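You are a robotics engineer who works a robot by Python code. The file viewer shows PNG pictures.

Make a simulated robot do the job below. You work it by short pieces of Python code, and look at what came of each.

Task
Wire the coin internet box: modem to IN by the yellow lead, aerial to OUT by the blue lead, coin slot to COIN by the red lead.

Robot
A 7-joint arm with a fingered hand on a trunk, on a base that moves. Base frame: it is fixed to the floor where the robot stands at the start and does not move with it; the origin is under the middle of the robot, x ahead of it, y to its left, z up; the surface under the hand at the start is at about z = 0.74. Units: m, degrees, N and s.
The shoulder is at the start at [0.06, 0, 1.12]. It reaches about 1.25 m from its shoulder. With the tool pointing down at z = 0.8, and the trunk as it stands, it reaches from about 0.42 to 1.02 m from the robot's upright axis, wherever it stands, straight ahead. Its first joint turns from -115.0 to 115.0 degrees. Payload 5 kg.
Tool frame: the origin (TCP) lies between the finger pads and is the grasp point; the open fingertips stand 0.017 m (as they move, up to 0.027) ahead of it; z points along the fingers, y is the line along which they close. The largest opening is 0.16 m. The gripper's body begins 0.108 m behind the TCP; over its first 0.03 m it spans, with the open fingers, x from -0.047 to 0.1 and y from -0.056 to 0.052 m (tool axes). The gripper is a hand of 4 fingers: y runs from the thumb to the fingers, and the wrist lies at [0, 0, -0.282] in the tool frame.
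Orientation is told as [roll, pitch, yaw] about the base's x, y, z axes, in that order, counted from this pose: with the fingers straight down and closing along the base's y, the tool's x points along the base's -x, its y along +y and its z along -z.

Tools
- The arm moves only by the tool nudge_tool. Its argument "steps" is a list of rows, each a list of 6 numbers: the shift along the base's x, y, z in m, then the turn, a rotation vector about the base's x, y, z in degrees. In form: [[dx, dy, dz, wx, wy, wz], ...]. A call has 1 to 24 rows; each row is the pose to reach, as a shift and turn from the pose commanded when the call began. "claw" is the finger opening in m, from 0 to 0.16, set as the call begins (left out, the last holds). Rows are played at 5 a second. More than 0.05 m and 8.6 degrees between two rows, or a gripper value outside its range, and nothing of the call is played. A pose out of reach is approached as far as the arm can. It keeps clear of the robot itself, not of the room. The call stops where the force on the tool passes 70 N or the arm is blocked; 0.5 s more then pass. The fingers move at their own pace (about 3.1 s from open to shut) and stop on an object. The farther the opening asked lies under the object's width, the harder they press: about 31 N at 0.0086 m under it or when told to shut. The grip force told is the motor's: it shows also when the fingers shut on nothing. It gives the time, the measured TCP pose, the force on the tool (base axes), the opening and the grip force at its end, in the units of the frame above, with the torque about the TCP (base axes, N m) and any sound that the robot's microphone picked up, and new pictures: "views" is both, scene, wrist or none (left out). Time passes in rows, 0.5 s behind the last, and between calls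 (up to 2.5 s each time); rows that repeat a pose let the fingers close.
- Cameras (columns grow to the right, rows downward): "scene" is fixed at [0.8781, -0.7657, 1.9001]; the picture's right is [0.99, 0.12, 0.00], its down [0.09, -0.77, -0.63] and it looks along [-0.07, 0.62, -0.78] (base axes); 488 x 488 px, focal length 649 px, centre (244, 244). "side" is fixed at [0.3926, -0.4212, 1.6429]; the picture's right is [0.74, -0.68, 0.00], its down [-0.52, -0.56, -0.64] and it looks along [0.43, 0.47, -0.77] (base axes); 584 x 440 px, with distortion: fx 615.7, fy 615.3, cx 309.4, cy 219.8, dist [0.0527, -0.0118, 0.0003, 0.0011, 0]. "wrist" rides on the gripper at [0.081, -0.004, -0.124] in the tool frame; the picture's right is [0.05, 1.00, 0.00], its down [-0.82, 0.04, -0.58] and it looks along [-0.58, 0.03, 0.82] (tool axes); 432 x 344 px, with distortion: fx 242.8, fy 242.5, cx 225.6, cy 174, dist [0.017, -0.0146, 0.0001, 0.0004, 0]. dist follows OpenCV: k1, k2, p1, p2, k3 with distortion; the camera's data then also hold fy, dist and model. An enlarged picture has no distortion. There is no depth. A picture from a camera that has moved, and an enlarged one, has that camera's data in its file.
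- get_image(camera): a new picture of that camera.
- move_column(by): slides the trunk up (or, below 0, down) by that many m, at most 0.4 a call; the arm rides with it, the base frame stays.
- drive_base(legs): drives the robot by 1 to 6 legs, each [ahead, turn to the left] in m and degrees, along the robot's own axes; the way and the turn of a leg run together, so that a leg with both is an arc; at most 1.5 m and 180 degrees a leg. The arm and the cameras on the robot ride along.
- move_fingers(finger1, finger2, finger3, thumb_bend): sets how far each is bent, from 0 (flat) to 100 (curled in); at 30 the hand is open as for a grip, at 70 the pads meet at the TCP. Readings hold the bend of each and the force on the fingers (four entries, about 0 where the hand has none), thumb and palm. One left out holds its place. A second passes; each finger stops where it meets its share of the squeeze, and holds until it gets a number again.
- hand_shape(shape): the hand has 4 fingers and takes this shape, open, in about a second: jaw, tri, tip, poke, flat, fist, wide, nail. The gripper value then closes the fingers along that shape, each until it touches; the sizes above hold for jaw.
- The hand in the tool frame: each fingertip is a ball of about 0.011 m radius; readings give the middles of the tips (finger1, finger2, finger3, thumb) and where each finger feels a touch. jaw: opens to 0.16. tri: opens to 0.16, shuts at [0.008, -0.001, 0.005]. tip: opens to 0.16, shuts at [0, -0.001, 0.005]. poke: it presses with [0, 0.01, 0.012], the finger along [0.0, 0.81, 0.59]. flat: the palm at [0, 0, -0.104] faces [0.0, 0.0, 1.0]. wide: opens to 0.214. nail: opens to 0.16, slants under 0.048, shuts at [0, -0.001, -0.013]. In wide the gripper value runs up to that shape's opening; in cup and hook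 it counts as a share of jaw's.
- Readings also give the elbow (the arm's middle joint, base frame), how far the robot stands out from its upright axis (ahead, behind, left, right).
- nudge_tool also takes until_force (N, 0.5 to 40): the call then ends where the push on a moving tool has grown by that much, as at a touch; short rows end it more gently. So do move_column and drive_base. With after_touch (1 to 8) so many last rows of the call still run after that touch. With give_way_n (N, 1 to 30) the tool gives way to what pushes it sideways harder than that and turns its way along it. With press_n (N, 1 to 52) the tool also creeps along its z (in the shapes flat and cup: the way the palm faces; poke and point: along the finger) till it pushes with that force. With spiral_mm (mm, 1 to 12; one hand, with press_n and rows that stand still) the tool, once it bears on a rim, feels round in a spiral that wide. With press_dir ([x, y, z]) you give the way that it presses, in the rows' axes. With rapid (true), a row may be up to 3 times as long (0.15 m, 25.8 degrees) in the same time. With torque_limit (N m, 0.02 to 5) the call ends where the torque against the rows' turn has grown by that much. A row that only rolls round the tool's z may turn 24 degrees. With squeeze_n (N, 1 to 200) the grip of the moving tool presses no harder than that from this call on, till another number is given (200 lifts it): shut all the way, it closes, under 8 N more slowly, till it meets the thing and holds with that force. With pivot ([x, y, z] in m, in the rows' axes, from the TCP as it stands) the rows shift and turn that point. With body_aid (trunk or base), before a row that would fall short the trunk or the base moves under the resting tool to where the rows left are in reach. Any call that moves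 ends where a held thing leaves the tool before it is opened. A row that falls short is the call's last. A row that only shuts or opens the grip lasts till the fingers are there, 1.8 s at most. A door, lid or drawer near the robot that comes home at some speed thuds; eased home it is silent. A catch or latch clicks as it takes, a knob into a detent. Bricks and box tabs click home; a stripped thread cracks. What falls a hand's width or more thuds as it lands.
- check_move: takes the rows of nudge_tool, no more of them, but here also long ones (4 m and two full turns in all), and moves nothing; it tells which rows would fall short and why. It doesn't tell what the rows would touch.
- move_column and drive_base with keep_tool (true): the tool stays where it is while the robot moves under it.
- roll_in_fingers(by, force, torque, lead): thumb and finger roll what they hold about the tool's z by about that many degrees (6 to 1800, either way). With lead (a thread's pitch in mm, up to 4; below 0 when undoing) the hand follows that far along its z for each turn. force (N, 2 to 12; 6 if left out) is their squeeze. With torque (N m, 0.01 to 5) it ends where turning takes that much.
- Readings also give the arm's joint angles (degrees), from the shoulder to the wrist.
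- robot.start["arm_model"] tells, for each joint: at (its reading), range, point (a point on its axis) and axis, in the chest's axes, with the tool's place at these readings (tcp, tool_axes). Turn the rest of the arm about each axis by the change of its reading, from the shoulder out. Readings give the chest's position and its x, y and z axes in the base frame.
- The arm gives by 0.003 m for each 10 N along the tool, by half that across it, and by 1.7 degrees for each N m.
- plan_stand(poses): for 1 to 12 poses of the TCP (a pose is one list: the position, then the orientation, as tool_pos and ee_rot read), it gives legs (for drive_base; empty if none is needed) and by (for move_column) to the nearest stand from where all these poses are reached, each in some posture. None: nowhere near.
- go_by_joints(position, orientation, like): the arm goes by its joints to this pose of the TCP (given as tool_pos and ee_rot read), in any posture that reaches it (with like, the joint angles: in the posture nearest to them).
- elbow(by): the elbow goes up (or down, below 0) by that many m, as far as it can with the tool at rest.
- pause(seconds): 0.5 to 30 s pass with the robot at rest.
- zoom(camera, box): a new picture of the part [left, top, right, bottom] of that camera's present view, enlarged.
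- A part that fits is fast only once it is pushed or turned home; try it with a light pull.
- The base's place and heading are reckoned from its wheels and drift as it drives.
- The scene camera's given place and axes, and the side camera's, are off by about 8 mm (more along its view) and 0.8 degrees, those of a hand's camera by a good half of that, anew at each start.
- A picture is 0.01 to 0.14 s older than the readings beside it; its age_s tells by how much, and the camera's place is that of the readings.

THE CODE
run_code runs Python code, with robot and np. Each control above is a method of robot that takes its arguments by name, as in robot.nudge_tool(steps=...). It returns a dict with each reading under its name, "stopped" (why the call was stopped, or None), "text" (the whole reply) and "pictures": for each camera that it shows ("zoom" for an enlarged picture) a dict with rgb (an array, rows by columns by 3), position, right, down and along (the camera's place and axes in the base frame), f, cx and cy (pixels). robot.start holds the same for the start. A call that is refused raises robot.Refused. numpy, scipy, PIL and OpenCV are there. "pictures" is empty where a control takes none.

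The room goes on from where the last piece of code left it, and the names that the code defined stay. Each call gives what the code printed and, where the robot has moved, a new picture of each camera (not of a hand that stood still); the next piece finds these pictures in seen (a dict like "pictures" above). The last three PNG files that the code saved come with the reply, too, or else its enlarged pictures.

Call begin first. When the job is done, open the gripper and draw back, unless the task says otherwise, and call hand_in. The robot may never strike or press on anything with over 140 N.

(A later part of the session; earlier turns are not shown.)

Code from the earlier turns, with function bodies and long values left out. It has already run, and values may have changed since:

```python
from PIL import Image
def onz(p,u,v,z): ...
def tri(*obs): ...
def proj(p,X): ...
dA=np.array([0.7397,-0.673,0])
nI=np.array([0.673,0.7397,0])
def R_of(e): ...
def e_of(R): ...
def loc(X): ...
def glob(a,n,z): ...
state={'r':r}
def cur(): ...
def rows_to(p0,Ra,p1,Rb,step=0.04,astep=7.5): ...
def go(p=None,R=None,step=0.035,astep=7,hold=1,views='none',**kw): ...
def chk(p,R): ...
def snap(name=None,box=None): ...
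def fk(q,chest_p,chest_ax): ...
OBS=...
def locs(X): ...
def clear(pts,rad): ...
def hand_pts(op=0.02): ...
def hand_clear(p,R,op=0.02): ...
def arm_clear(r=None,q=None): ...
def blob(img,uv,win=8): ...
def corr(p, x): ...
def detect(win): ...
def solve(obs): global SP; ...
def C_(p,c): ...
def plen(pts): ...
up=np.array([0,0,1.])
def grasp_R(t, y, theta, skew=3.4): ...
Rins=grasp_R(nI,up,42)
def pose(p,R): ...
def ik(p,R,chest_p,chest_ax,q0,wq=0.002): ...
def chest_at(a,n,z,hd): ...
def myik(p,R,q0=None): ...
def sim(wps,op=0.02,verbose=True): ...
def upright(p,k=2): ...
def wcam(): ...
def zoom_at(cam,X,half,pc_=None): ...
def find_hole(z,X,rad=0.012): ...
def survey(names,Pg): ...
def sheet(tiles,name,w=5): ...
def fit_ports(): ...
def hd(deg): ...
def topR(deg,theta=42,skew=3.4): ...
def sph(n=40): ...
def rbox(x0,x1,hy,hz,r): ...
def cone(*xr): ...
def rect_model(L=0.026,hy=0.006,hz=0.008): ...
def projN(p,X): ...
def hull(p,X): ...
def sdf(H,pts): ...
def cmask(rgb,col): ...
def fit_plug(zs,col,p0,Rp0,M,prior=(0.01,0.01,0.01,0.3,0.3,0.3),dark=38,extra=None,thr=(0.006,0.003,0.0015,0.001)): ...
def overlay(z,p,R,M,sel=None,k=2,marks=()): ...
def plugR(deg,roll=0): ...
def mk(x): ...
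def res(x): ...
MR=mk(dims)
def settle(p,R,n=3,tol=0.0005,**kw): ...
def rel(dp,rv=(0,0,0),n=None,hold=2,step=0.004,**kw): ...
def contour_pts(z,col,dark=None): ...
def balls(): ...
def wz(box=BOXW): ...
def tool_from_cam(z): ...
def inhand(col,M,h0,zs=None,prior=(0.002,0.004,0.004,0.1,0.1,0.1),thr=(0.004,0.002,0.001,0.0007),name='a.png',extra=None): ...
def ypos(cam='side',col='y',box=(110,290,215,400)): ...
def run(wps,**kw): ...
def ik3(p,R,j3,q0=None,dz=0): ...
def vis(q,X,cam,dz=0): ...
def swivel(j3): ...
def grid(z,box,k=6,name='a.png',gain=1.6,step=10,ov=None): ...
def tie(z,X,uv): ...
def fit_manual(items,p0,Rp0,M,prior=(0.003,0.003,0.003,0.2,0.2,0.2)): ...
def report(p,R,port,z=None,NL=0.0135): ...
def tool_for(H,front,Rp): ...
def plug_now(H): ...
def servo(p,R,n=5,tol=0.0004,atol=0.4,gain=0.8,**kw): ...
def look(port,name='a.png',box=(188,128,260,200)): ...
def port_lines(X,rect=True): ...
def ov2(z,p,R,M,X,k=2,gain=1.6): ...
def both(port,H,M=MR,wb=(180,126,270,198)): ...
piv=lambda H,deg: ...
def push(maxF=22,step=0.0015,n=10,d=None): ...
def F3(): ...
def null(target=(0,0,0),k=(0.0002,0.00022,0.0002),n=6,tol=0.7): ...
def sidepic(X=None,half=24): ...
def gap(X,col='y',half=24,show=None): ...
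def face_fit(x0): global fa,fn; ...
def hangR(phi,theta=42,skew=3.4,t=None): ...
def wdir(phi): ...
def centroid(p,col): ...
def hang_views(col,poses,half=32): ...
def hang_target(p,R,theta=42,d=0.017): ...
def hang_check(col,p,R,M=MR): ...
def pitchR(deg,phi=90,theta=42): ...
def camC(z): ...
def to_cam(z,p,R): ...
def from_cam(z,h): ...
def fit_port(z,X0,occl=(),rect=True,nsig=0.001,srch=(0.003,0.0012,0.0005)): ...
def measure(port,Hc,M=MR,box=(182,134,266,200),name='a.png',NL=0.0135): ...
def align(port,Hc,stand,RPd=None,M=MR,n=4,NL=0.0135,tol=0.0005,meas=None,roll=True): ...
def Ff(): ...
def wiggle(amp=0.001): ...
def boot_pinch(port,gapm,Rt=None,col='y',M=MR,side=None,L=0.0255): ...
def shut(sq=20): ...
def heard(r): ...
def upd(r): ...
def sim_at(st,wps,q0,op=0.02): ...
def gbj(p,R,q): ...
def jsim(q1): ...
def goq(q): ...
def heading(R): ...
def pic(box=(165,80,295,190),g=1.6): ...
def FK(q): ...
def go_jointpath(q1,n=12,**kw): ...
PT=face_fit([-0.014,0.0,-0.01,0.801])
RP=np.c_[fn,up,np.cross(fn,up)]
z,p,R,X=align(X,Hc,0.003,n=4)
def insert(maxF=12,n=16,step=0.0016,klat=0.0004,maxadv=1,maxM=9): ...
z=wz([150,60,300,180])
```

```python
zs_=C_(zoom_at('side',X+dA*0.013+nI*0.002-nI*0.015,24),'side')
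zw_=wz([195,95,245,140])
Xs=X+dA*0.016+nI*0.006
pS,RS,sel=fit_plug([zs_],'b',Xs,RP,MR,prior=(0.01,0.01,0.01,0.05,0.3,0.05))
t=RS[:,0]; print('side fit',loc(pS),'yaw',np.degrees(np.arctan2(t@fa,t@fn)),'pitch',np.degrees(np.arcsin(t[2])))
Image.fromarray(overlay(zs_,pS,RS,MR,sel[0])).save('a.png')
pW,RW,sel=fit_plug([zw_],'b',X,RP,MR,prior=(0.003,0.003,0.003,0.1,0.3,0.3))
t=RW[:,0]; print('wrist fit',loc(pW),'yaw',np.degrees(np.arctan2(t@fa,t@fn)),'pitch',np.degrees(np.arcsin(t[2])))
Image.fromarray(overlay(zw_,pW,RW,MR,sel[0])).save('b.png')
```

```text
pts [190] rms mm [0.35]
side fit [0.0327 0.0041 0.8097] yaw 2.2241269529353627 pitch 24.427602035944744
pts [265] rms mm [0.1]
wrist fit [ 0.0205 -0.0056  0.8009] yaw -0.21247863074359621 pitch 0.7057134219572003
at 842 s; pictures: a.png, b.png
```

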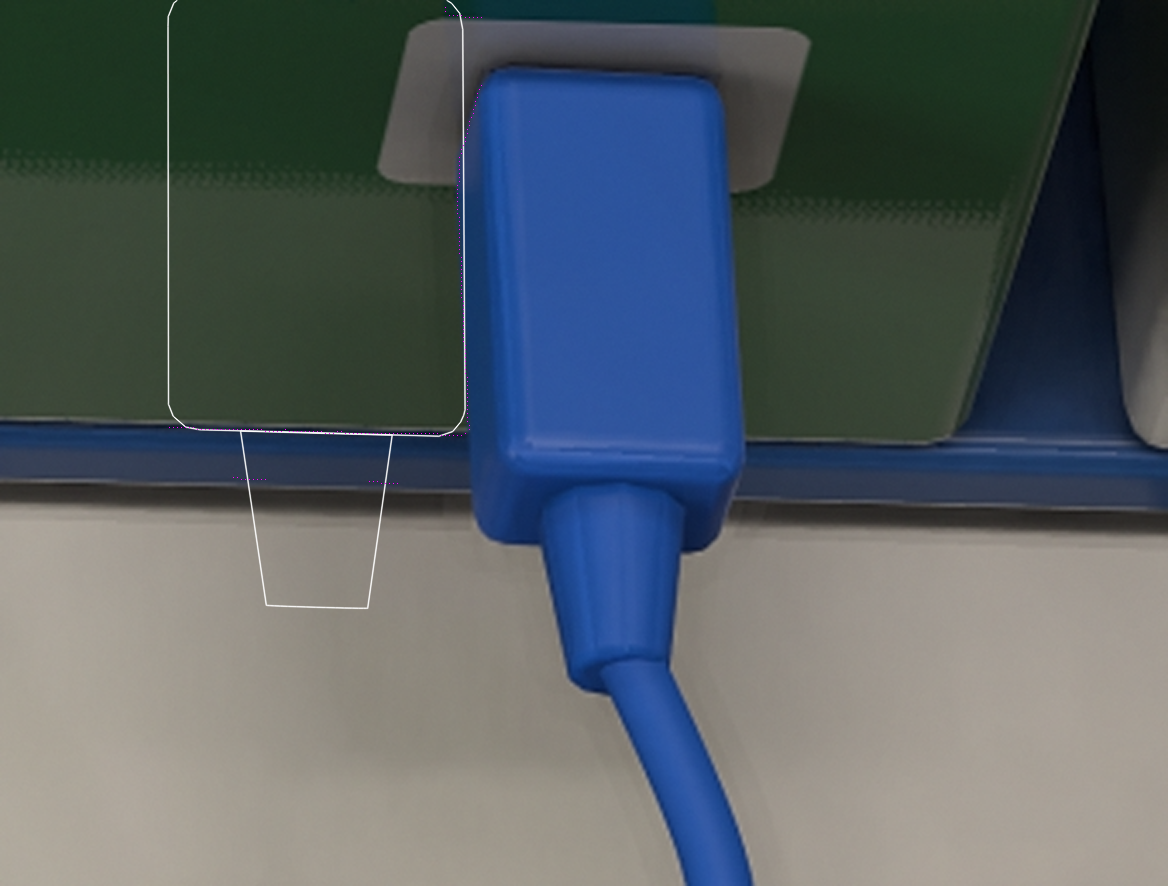

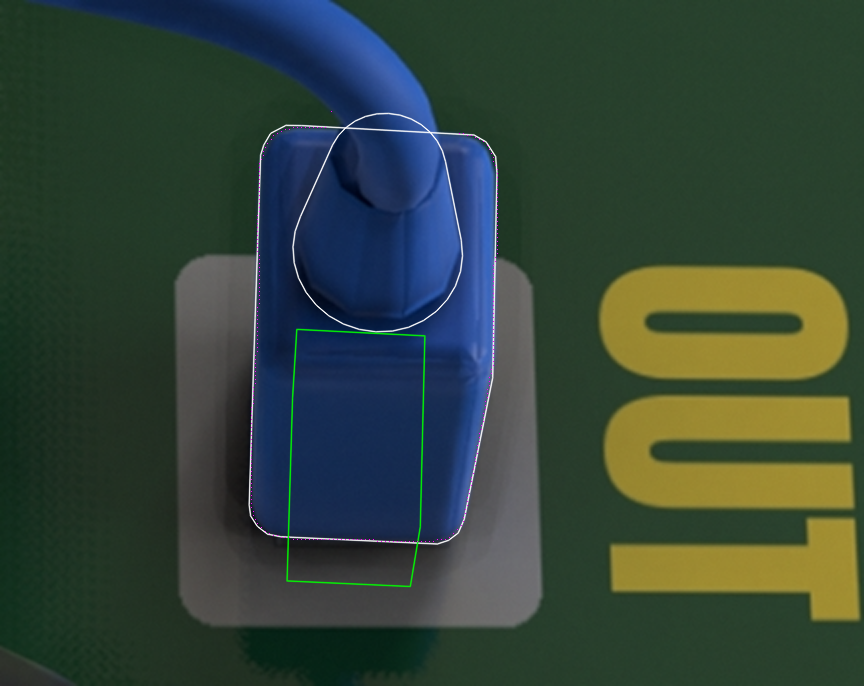

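```python
print(state['r']['text'])
print(OBS)
HP=glob(0.022,-0.056,0.39)
a0=0.022
W=[(glob(a0+0.14,-0.14,0.80),Rins),(glob(a0+0.14,-0.20,0.69),pitchR(62,88)),(glob(a0+0.1,-0.21,0.55),pitchR(25,78)),(glob(a0+0.07,-0.15,0.43),hangR(62)),(HP-wdir(55)*0.08,hangR(55))]
sim(W)
```

```text
t: 842.1
tool_pos: [0.7441, -0.2993, 0.7993]
ee_rot: [95.0, 0.0, 3.2]
contact_force: [-0.3, -0.4, 0.1]
mean force: [-0.17, -0.26, -0.07]
moment: [0.01, 0.01, 0.02]
grip_width: 0.0195
gripper_force: 0.1
shape: tip
bend: [1.0, 65.0, 2.0, 65.0]
finger forces: [0.0, 0.0, 0.0, 0.0, 0.0, 0.0]
fingertips: [[0.0298, 0.1256, -0.0143], [-0.0009, 0.0196, 0.0051], [-0.0298, 0.1235, -0.0152], [0.0001, -0.0233, 0.004]]
joint angles: [26.0, 43.9, -23.1, 126.9, -75.1, -107.9, 15.0]
elbow: [0.6021, -0.494, 1.1996]
joints allow a turn about the tool's z of: [20.0, -190.0]
trunk travel left (down, up): [-0.224, 0.766]
robot x, y, heading: [0.2325, -0.7212, 56.5]
stands out: [0.658, 0.31, 0.35, 0.427]
chest position: [0.2363, -0.7188, 0.8698]
chest axes: [[0.5523, 0.8336, -0.0001], [-0.8336, 0.5523, 0.0], [0.0001, 0.0001, 1.0]]
{'box': ([-0.235, -0.003, 0.74], [0.235, 0.15, 0.975]), 'table': ([-0.62, -0.045, 0.685], [0.66, 0.6, 0.74]), 'wall': ([-2, 0.62, 0], [2, 1, 3]), 'shelf': ([-1.0, 0.26, 1.36], [1, 0.7, 1.7]), 'fan': ([0.33, 0.3, 0.74], [0.65, 0.6, 1.3]), 'sidecam': ([np.float64(-0.13022842575950683), np.float64(-0.43130379371494687), np.float64(1.6140712746239756)], [np.float64(-0.07022842575950684), np.float64(-0.37130379371494693), np.float64(1.6740712746239756)])}
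to [ 0.162 -0.14   0.8  ] err 0.0 hand table 0.05 arm table 0.184 qmin [  30.   44.  -23.  123.  -90. -110.   14.] qmax [  39.   44.  -23.  126.  -80. -109.   14.]
to [ 0.162 -0.2    0.69 ] err 0.0 hand table 0.094 arm table 0.237 qmin [  40.   44.  -23.  125.  -99. -106.   18.] qmax [ 42.  46. -23. 127. -92. -94.  29.]
to [ 0.122 -0.21   0.55 ] err 0.0 hand table 0.059 arm table 0.227 qmin [ 35.  48. -23. 127. -98. -89.  35.] qmax [ 41.  54. -23. 128. -96. -78.  58.]
to [ 0.092 -0.15   0.43 ] err 0.0 hand table 0.094 arm table 0.14 qmin [ 24.  57. -23. 119. -92. -75.  65.] qmax [ 32.  64. -23. 125. -84. -69.  88.]
to [ 0.088 -0.102  0.39 ] err 0.0 hand table 0.137 arm table 0.112 qmin [ 20.  67. -23. 115. -79. -69.  90.] qmax [ 22.  69. -23. 117. -73. -69.  92.]
at 842 s; pictures: none, as the robot has not moved
```

```python
r=run(W,step=0.025,astep=5)
w=wcam(); Image.fromarray(np.asarray(w['rgb'])).resize((864,688)).save('a.png')
```

```text
at [ 0.132 -0.116  0.8  ] err 0.0386 1.0 [27.2, 46.5, -31.8, 124.7, -81.9, -115.2, 15.4] table 0.201 [0.8, 0.0, 0.4] 0.0
BREAK turn about the tool's z of: [0.0, -180.0]
trunk travel left (down, up): [-0.224, 0.766]
robot x, y, heading: [0.2325, -0.7212, 56.5]
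stands out: [0.608, 0.31, 0.35, 0.487]
chest position: [0.2363, -0.7187, 0.8702]
chest axes: [[0.5522, 0.8337, -0.0002], [-0.8337, 0.5522, 0.0], [0.0001, 0.0001, 1.0]]
at 843 s; pictures: scene, wrist, side, a.png
```

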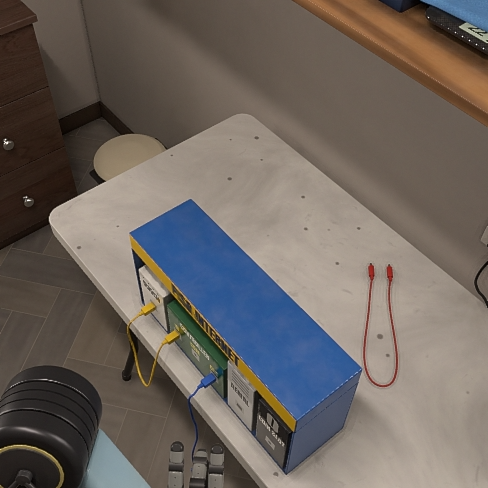

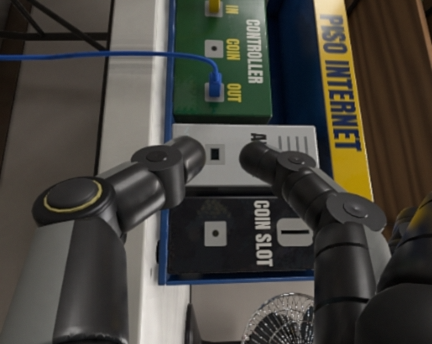

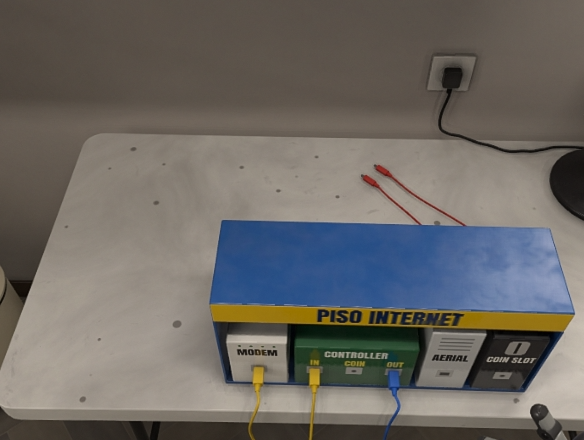

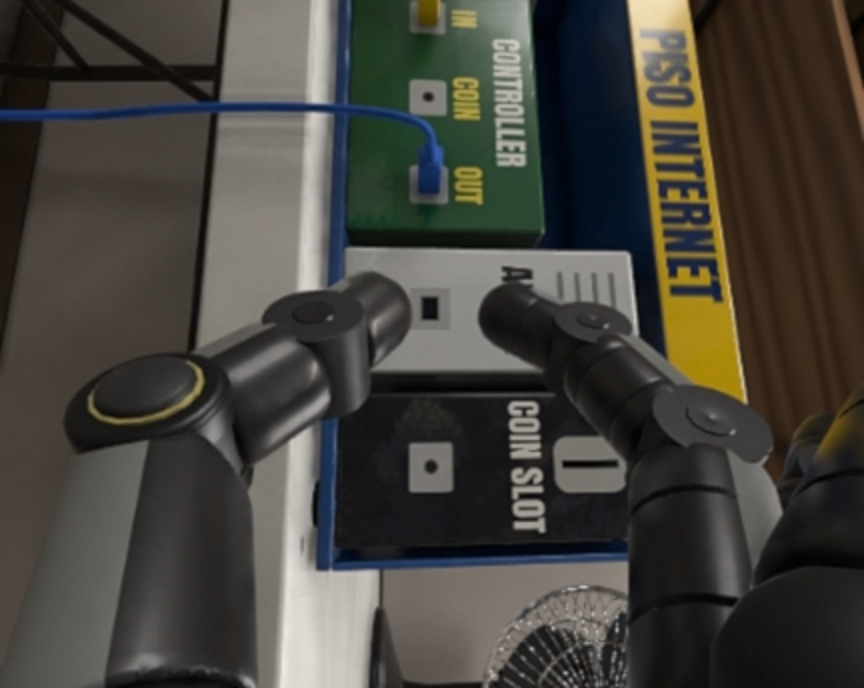

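```python
print(state['r']['text'][:400])
W=[(glob(a0+0.11,-0.17,0.73),pitchR(62,88)),(glob(a0+0.1,-0.21,0.55),pitchR(25,78)),(glob(a0+0.07,-0.15,0.43),hangR(62)),(HP-wdir(55)*0.08,hangR(55))]
sim(W)
for p,R in W[:1]:
    p0,Ra=cur(); dp,rv,n=rows_to(p0,Ra,p,R,0.025,5)
    print(robot.check_move(steps=[[float(x) for x in np.r_[dp*(i+1)/n,rv*(i+1)/n]] for i in range(n)])['text'])
```

```text
t: 843.3
tool_pos: [0.7611, -0.369, 0.7999]
ee_rot: [93.8, -0.1, 4.8]
contact_force: [0.8, 0.0, 0.4]
moment: [0.0, -0.02, 0.0]
grip_width: 0.0195
gripper_force: 0.0
shape: tip
bend: [1.0, 65.0, 2.0, 65.0]
finger forces: [0.1, 0.0, 0.0, 0.0, 0.0, 0.0]
fingertips: [[0.0298, 0.1256, -0.0143], [-0.0009, 0.0196, 0.0051], [-0.0298, 0.1235, -0.0152], [0.0001, -0.0233, 0.004]]
joint angles: [27.2, 46.5, -
to [ 0.132 -0.17   0.73 ] err 0.0 hand table 0.079 arm table 0.219 qmin [  28.   43.  -32.  127.  -93. -109.   21.] qmax [ 30.  45. -32. 129. -86. -98.  33.]
to [ 0.122 -0.21   0.55 ] err 0.0 hand table 0.044 arm box 0.212 qmin [ 27.  46. -32. 126. -93. -95.  37.] qmax [ 30.  57. -32. 129. -93. -85.  58.]
to [ 0.092 -0.15   0.43 ] err 0.0 hand table 0.094 arm table 0.132 qmin [ 16.  60. -32. 119. -89. -83.  65.] qmax [ 24.  68. -32. 125. -80. -77.  89.]
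to [ 0.088 -0.102  0.39 ] err 0.0 hand table 0.137 arm table 0.102 qmin [ 12.  71. -32. 115. -74. -78.  92.] qmax [ 14.  73. -32. 117. -69. -78.  95.]
every row is in reach
fingertips at the last pose, as now bent (base frame): [[0.742, -0.391, 0.857], [0.73, -0.398, 0.747], [0.797, -0.39, 0.834], [0.715, -0.411, 0.709]]
at 843 s; pictures: scene, wrist, side
```

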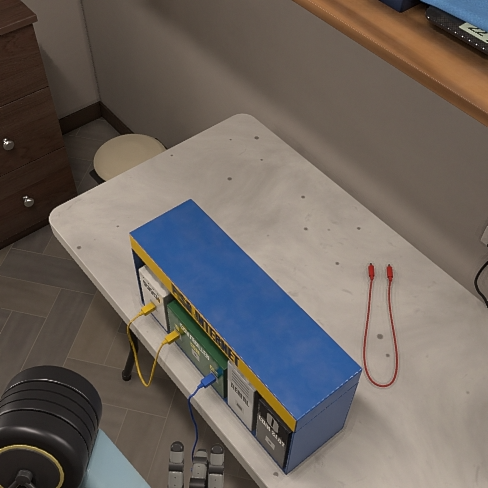

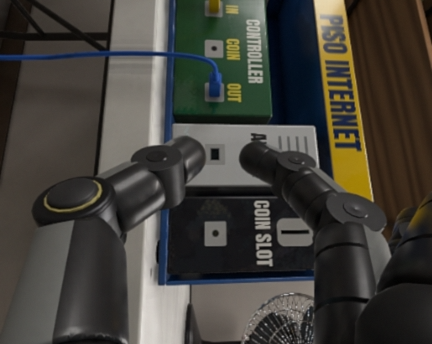

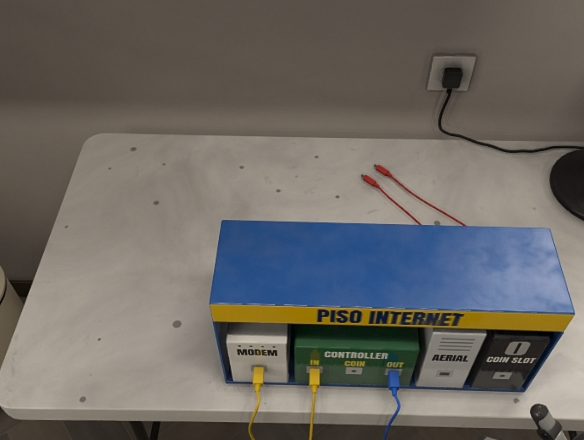

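```python
W[1]=(glob(a0+0.1,-0.22,0.55),pitchR(25,78))
r=run(W,step=0.025,astep=5)
w=wcam(); Image.fromarray(np.asarray(w['rgb'])).resize((864,688)).save('a.png')
```

```text
at [ 0.131 -0.17   0.731] err 0.0015 0.5 [26.8, 45.1, -35.9, 128.7, -91.9, -101.7, 33.0] table 0.244 [1.4, 0.3, -0.3] 0.0
at [ 0.122 -0.221  0.55 ] err 0.0005 0.5 [24.1, 59.7, -36.4, 126.9, -92.2, -89.8, 56.9] box 0.197 [0.3, -0.1, -0.4] 0.0
at [ 0.092 -0.148  0.43 ] err 0.002 0.4 [16.3, 67.7, -31.2, 119.0, -79.8, -76.7, 89.5] table 0.132 [-0.1, -0.1, 0.1] 0.1
at [ 0.087 -0.104  0.39 ] err 0.0024 0.7 [16.5, 71.1, -27.2, 114.3, -72.4, -73.3, 93.9] table 0.106 [0.2, -0.3, 0.4] 0.0
at 850 s; pictures: scene, wrist, side, a.png
```

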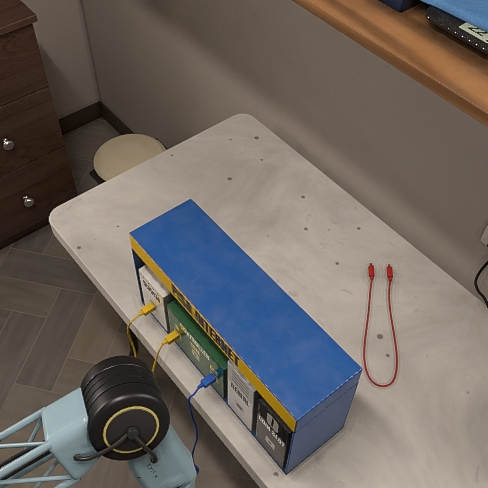

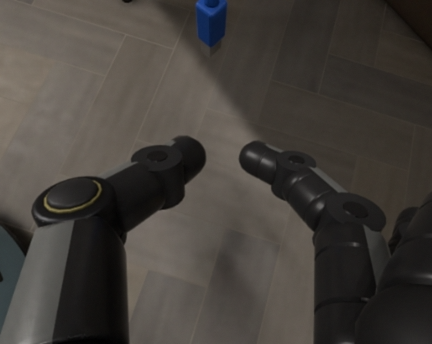

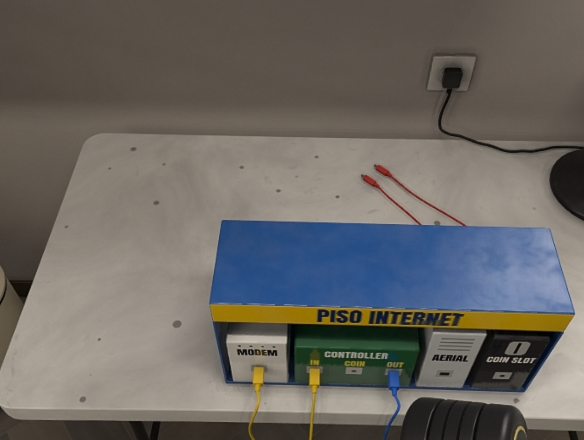

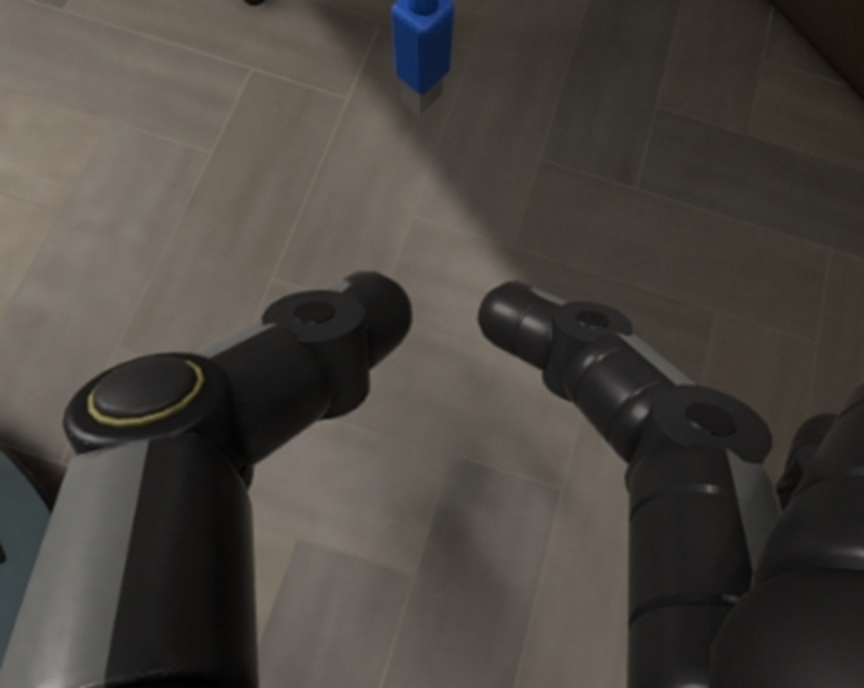

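```python
HP=glob(0.022,-0.056,0.415)
poses=[(HP-wdir(55)*0.06,hangR(55,15)),(HP-wdir(25)*0.06,hangR(25,15)),(HP-wdir(80)*0.06,hangR(80,15))]
sim(poses)
```

```text
to [ 0.071 -0.09   0.415] err 0.0 hand table 0.145 arm table 0.1 qmin [  19.   74.  -27.  107.  -72. -103.   92.] qmax [ 20.  82. -27. 113. -69. -83.  92.]
to [ 0.047 -0.11   0.415] err 0.0 hand table 0.18 arm table 0.098 qmin [   4.   83.  -27.  114.  -57. -114.   92.] qmax [  17.   87.  -27.  125.  -25. -106.  102.]
to [ 0.081 -0.066  0.415] err 0.0 hand table 0.131 arm table 0.048 qmin [  11.   82.  -27.   86.  -92. -110.   92.] qmax [  23.   85.  -27.  121.  -41. -101.   98.]
at 850 s; pictures: none, as the robot has not moved
```

```python
poses=[(HP-wdir(58)*0.06,hangR(58,20)),(HP-wdir(25)*0.06,hangR(25,20))]
zs,Xh=hang_views('b',poses)
print(arm_clear(),state['r']['joint angles'])
Image.fromarray(np.hstack([np.asarray(z['rgb']) for z in zs])).save('a.png')
```

```text
[ 0.0127 -0.0586  0.4096] [0.001, 0.001]
{'box': 0.133, 'table': 0.152, 'wall': 0.756, 'shelf': 0.556, 'fan': 0.473, 'sidecam': 0.644} [27.5, 76.7, -8.7, 126.7, -42.4, -93.2, 79.1]
at 855 s; pictures: scene, wrist, side, a.png
```

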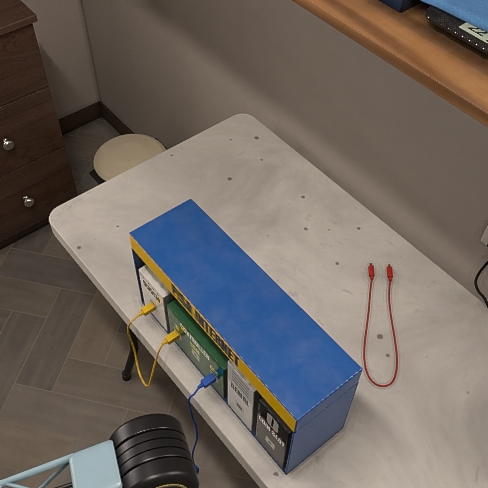

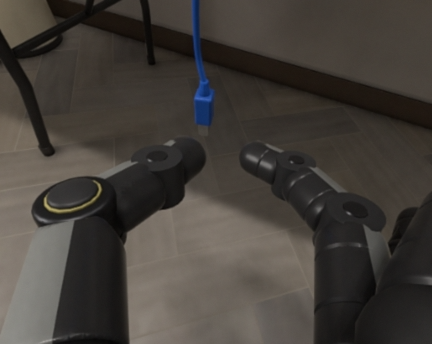

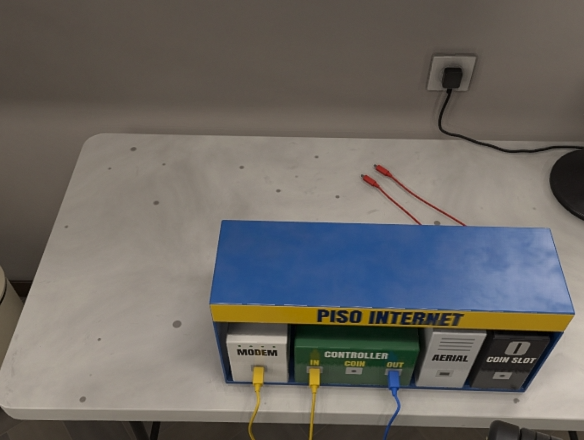

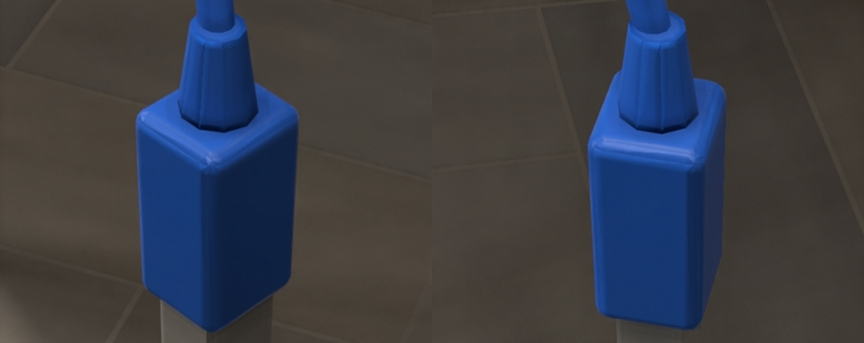

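```python
def hangP(phi):
    t=-up; w=wdir(phi); y=np.cross(t,w); return np.c_[t,y,np.cross(t,y)]
fits=[]
for phi in (10,100):
    p,R,sel=fit_plug(zs,'b',Xh-up*0.014,hangP(phi),MR)
    w=np.cross(R[:,1],R[:,0]); print(phi,loc(p),'phi',np.degrees(np.arctan2(-w@dA,w@nI)),'t',np.round([R[:,0]@dA,R[:,0]@nI,R[2,0]],3))
    fits.append((p,R,sel))
Image.fromarray(np.vstack([np.hstack([overlay(z,p,R,MR,s,k=1) for z,s in zip(zs,sel)]) for p,R,sel in fits])).save('a.png')
```

```text
pts [306, 297] rms mm [0.23, 0.55]
10 [ 0.014  -0.0586  0.3945] phi 13.18373560050882 t [ 0.004  0.003 -1.   ]
pts [306, 266] rms mm [0.34, 0.36]
100 [ 0.013  -0.058   0.3931] phi 118.61666526059777 t [-0.011  0.008 -1.   ]
at 855 s; pictures: a.png
```

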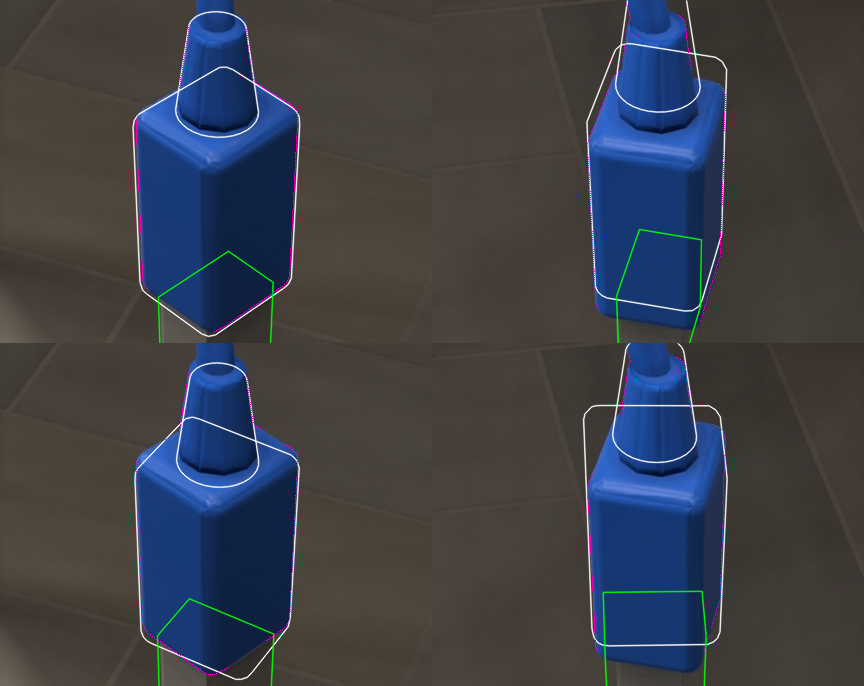

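```python
p,R,_=fits[0]
pt,Rt=hang_target(p,R,theta=44,d=0.017)
w=np.cross(R[:,1],R[:,0])
print(loc(pt), w@wdir(13))
W=[(pt-w*0.05,Rt),(pt-w*0.02,Rt),(pt,Rt)]
sim(W)
r=go(W[0][0],Rt,step=0.015,astep=4,claw=0.034); r=go(W[1][0],Rt,step=0.006,hold=3)
p2,R2,pc_=hang_check('b',p,R)
print(loc(p2),state['r']['joint angles'],arm_clear())
```

```text
[ 0.0137 -0.0624  0.415 ] 1.0000777873267443
to [ 0.025 -0.111  0.415] err 0.0 hand table 0.127 arm box 0.128 qmin [ 13.  63.  -9. 131. -34. -86.  82.] qmax [ 23.  72.  -9. 135. -19. -66.  89.]
to [ 0.018 -0.082  0.415] err 0.0 hand table 0.108 arm table 0.149 qmin [ 11.  63.  -9. 132. -18. -62.  91.] qmax [ 11.  63.  -9. 132. -18. -62.  91.]
to [ 0.014 -0.062  0.415] err 0.0 hand table 0.097 arm table 0.136 qmin [ 10.  62.  -9. 130. -18. -60.  92.] qmax [ 10.  62.  -9. 130. -18. -60.  92.]
pts [170] rms mm [0.18]
pinch in plug [-19.    1.8  17.5] tool y in plug [-0.049  0.997  0.054]
[ 0.0133 -0.0594  0.3918] [15.7, 61.8, -4.3, 131.7, -17.4, -60.1, 85.8] {'box': 0.155, 'table': 0.149, 'wall': 0.767, 'shelf': 0.491, 'fan': 0.529, 'sidecam': 0.514}
at 859 s; pictures: scene, wrist, side, a.png
```

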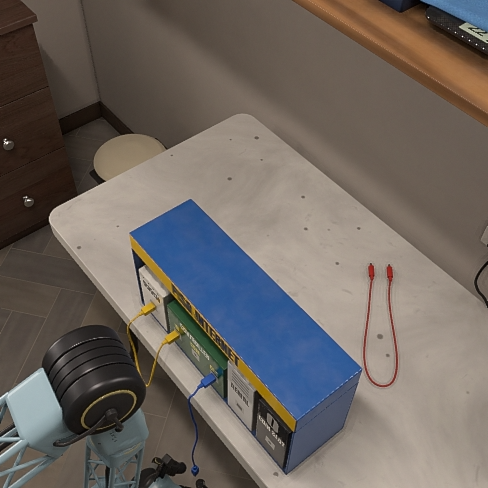

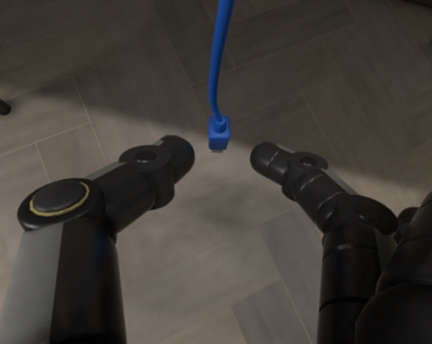

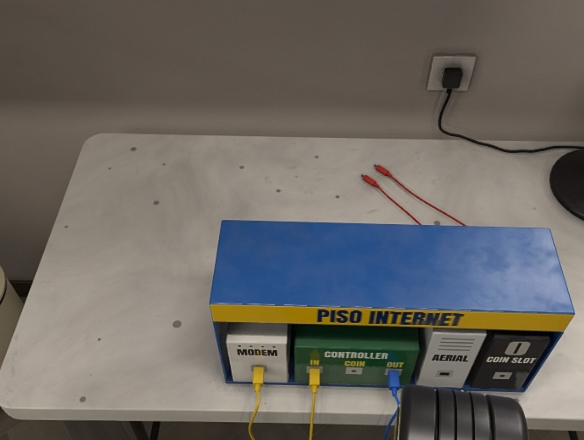

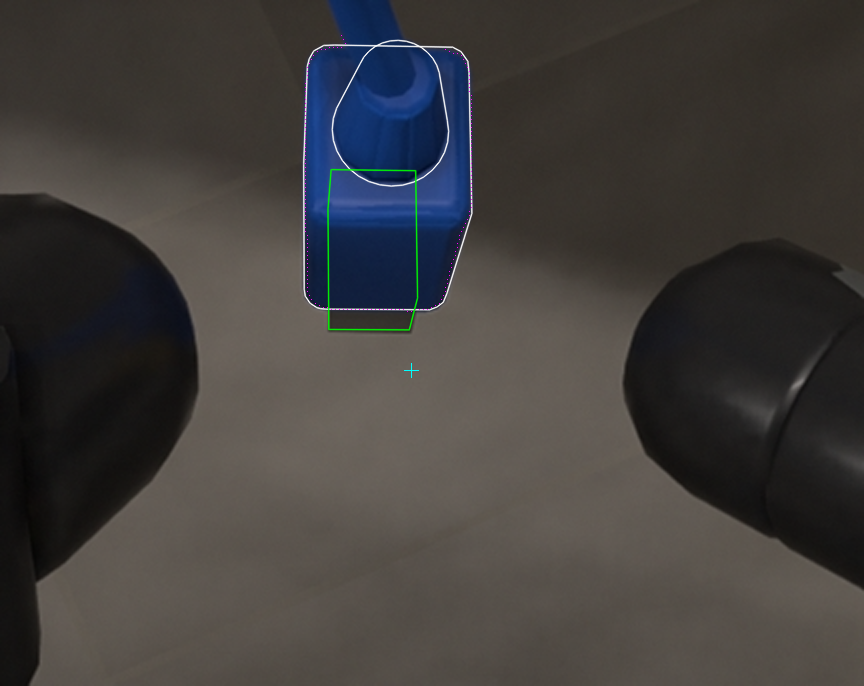

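```python
d=R2@(np.array([-0.019,0,0])-pc_); rel(d,hold=4,step=0.004)
p2,R2,pc_=hang_check('b',p2,R2); print(loc(p2))
```

```text
rel -> [ 0.0112 -0.0642  0.4134] F(a,n,z) [ 0.35 -0.02  0.26] M [0.0, 0.0, -0.05] w 0.0334 0.0 ff [0.1, 0.1, 0.0, 0.0, 0.0, 0.0] None 
pts [162] rms mm [0.17]
pinch in plug [-20.2  -1.3   1.3] tool y in plug [-0.041  0.998  0.044]
[ 0.0145 -0.0589  0.3919]
at 861 s; pictures: scene, wrist, side, a.png
```

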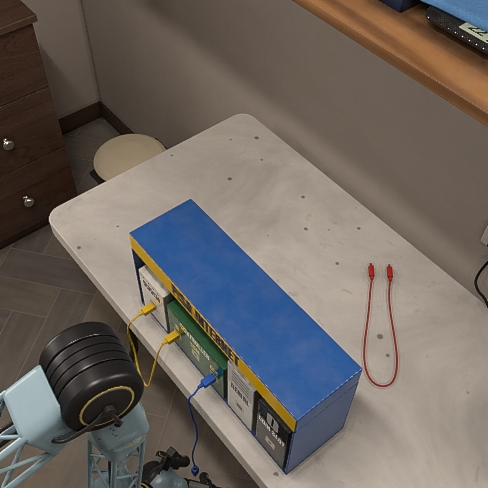

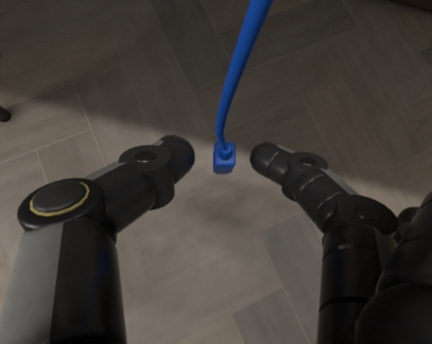

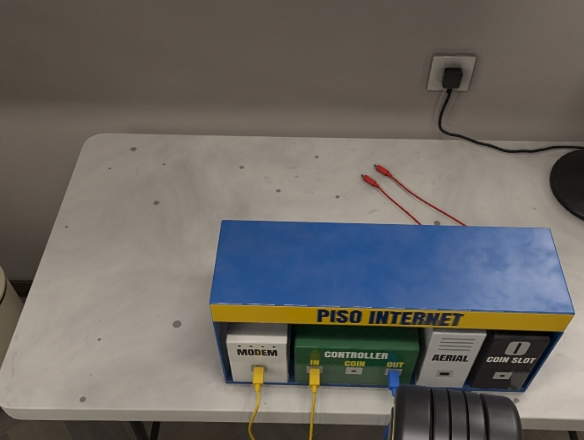

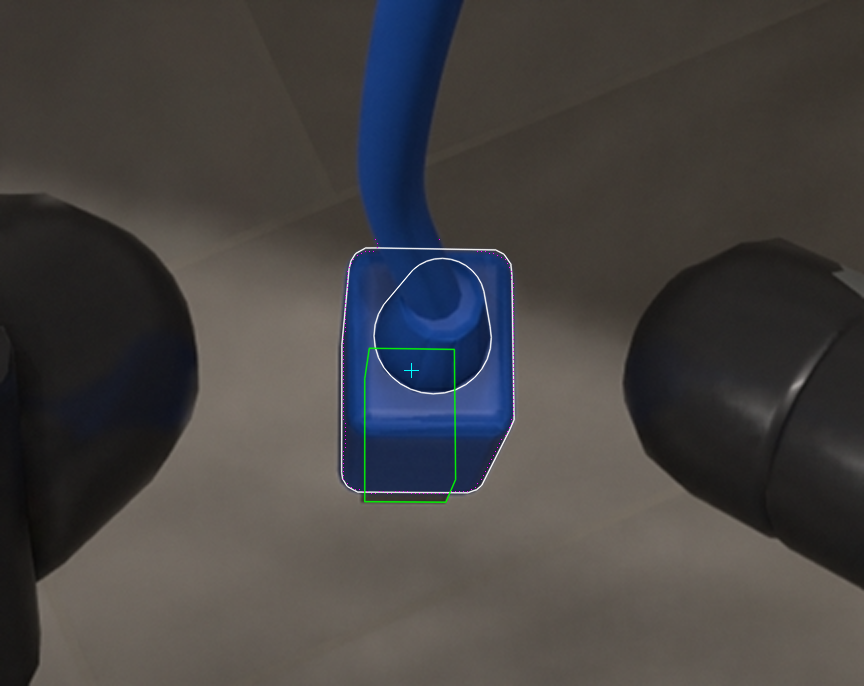

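```python
d=R2@(np.array([-0.018,0,0])-pc_); rel(d,hold=4,n=2)
rel([0,0,0],n=1,hold=5,claw=0.018)
p2,R2,pc_=hang_check('b',p2,R2); print(loc(p2))
r=rel([0,0,0],n=1,hold=8,claw=0.0,squeeze_n=6); print(r.get('touch'))
z=wz([188,134,260,196]); Image.fromarray(z['rgb']).save('b.png')
```

```text
rel -> [ 0.0138 -0.0633  0.4109] F(a,n,z) [ 0.2  -0.17  0.09] M [0.01, -0.02, 0.01] w 0.0334 0.1 ff [0.0, 0.1, 0.1, 0.0, 0.0, 0.0] None 
rel -> [ 0.0138 -0.0633  0.4109] F(a,n,z) [-0.14 -0.17 -0.02] M [-0.01, -0.02, 0.01] w 0.0178 0.0 ff [0.0, 0.0, 0.1, 0.1, 0.0, 0.0] None 
pts [169] rms mm [0.19]
pinch in plug [-17.9   1.3  -0.2] tool y in plug [-0.037  0.982  0.186]
[ 0.0133 -0.0582  0.3917]
rel -> [ 0.0138 -0.0633  0.4109] F(a,n,z) [-0.11 -0.03 -0.12] M [0.0, -0.01, 0.0] w 0.0093 5.8 ff [0.0, 5.8, 0.0, 0.0, 5.9, 0.0] None 
[None, [-0.0002, 0.0058, 0.0052], None, [-0.0003, -0.0071, 0.0054]]
at 867 s; pictures: scene, wrist, side, a.png, b.png
```

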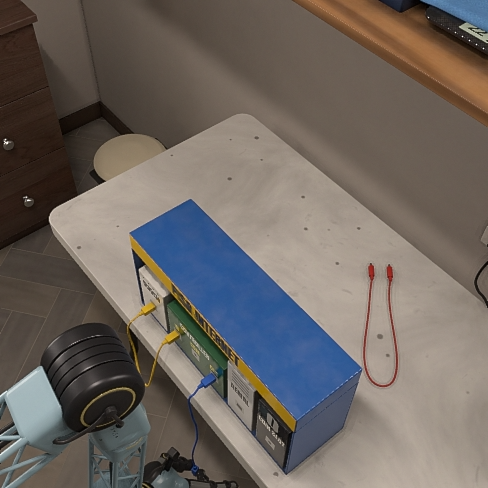

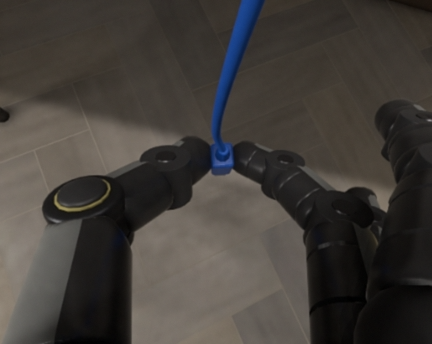

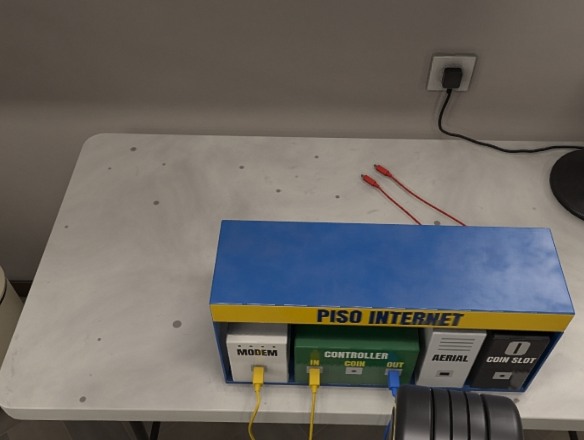

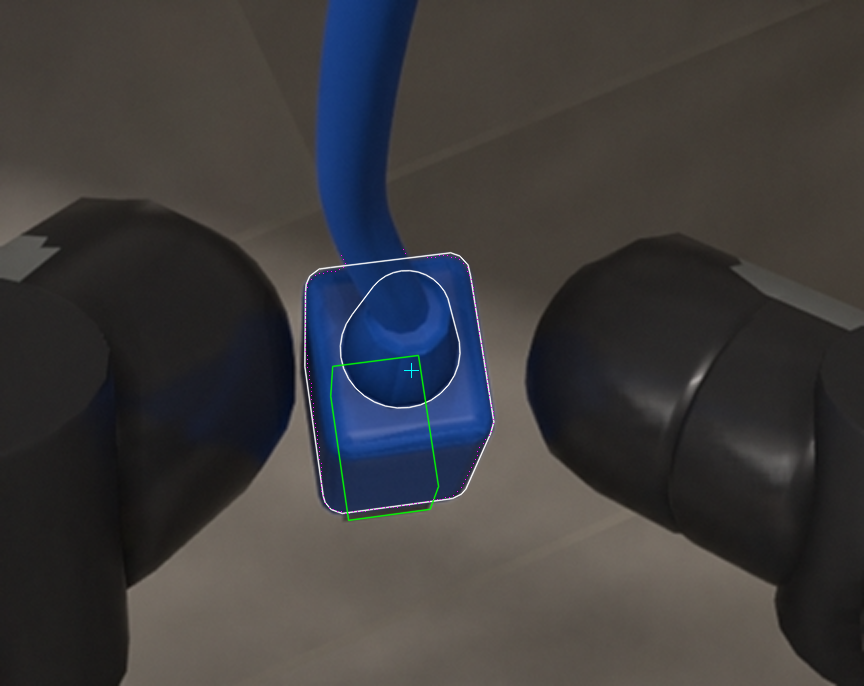

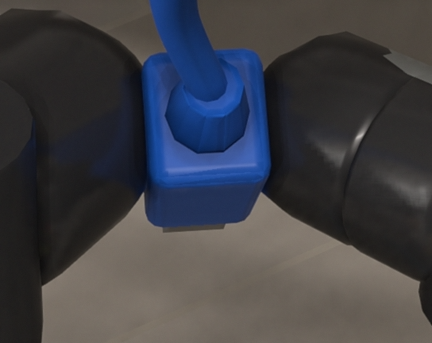

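```python
r=rel([0,0,0],n=1,hold=6,claw=0.0,squeeze_n=20); print(r.get('touch'))
for i in range(2): r=upd(robot.move_fingers(finger1=0,finger3=0))
print(r['bend'],r['finger forces'])
z=wz([188,134,260,196]); Image.fromarray(z['rgb']).save('b.png')
print(PT.keys(), [loc(PT[k]) for k in PT])
PA=X+fa*(0.1103-0.035)
a0=0.014
Rins2=grasp_R(fn,up,44,3.4)
W=[(glob(a0+0.02,-0.11,0.43),hangR(35,44)),(glob(a0+0.04,-0.16,0.45),hangR(62,44)),(glob(a0+0.08,-0.22,0.56),pitchR(25,78,44)),(glob(a0+0.09,-0.17,0.71),pitchR(62,88,44)),(PA-fn*0.10,Rins2),(PA-fn*0.06,Rins2)]
sim(W,op=0.01)
```

```text
rel -> [ 0.0138 -0.0633  0.4109] F(a,n,z) [-0.07 -0.07  0.3 ] M [-0.02, 0.0, -0.03] w 0.0087 19.2 ff [0.1, 18.5, 0.1, 0.1, 18.5, 0.0] None 
[None, [-0.0005, 0.0057, 0.0051], None, [0.0002, -0.0067, 0.005]]
[0.0, 69.0, 0.0, 68.0] [0.0, 18.5, 0.0, 0.0, 18.5, 0.1]
dict_keys(['modem', 'IN', 'COIN', 'OUT', 'aerial', 'slot']) [array([-0.1778, -0.0019,  0.8002]), array([-0.0958, -0.001 ,  0.8002]), array([-0.0384, -0.0003,  0.8002]), array([0.019 , 0.0003, 0.8002]), array([0.0943, 0.0011, 0.8002]), array([0.1795, 0.0021, 0.8002])]
to [ 0.034 -0.11   0.43 ] err 0.0 hand table 0.104 arm table 0.148 qmin [ 20.  59.  -4. 130. -48. -58.  80.] qmax [ 29.  61.  -4. 131. -27. -55.  83.]
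to [ 0.054 -0.16   0.45 ] err 0.0 hand table 0.122 arm table 0.161 qmin [ 33.  57.  -4. 125. -88. -52.  80.] qmax [ 38.  58.  -4. 129. -61. -49.  85.]
to [ 0.094 -0.22   0.56 ] err 0.0 hand table 0.08 arm table 0.184 qmin [  41.   48.   -4.  127. -100.  -60.   58.] qmax [ 51.  54.  -4. 132. -89. -52.  77.]
to [ 0.104 -0.17   0.71 ] err 0.0 hand table 0.05 arm table 0.246 qmin [ 52.  39.  -4. 132. -98. -79.  31.] qmax [ 52.  45.  -4. 133. -96. -64.  50.]
to [ 0.095 -0.102  0.801] err 0.0 hand table 0.058 arm table 0.189 qmin [ 47.  39.  -4. 127. -93. -95.  13.] qmax [ 51.  40.  -4. 131. -87. -84.  24.]
to [ 0.095 -0.062  0.801] err 0.0 hand table 0.026 arm table 0.15 qmin [ 44.  41.  -4. 123. -85. -95.  15.] qmax [ 46.  41.  -4. 125. -84. -94.  16.]
at 870 s; pictures: scene, wrist, side, b.png
```

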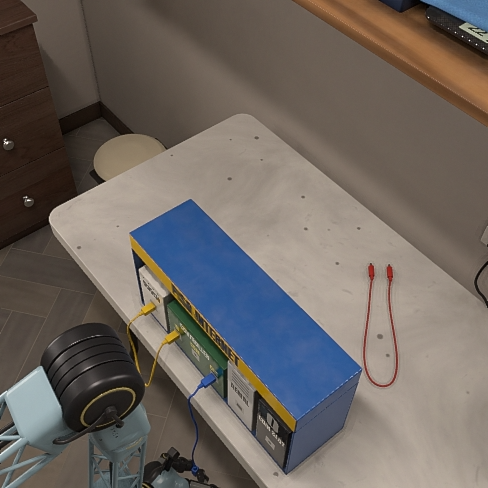

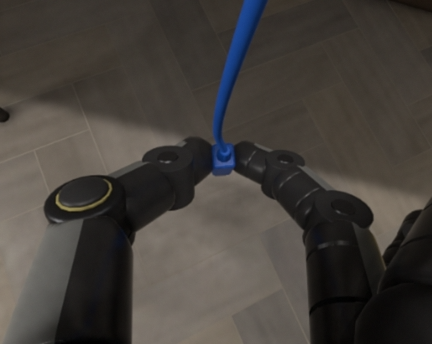

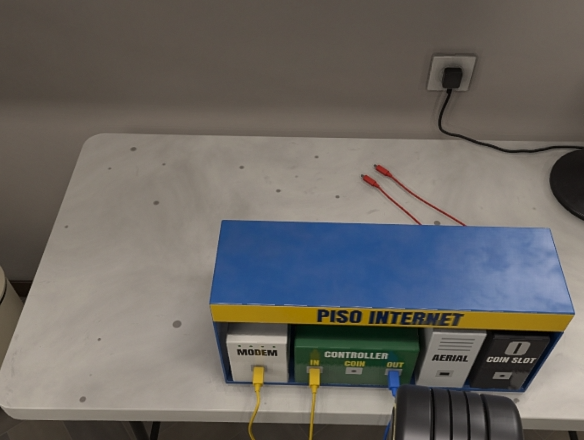

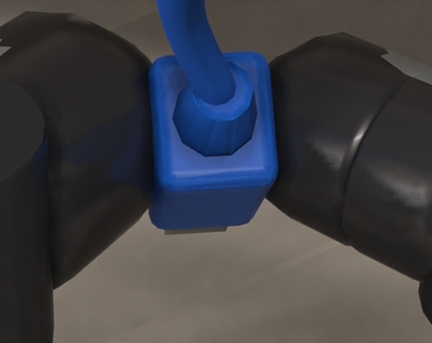

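```python
r=run(W[:4],step=0.018,astep=4)
w=wcam(); Image.fromarray(np.asarray(w['rgb'])).resize((864,688)).save('a.png')
```

```text
at [ 0.032 -0.108  0.43 ] err 0.0023 0.4 [22.6, 59.7, -9.2, 130.2, -47.8, -58.1, 84.6] table 0.159 [-0.6, 0.1, 0.8] 18.4
at [ 0.057 -0.16   0.451] err 0.0036 0.5 [27.0, 58.3, -15.4, 124.6, -83.4, -59.4, 85.6] table 0.154 [0.0, 0.1, -0.7] 18.4
at [ 0.091 -0.22   0.56 ] err 0.0027 0.4 [27.6, 53.0, -28.4, 131.9, -91.5, -79.5, 56.2] box 0.236 [0.3, 0.1, 0.4] 18.4
at [ 0.105 -0.169  0.708] err 0.0022 0.2 [26.3, 45.3, -33.2, 132.0, -89.0, -98.4, 29.7] table 0.246 [-0.2, 0.1, -0.7] 18.4
at 878 s; pictures: scene, wrist, side, a.png
```

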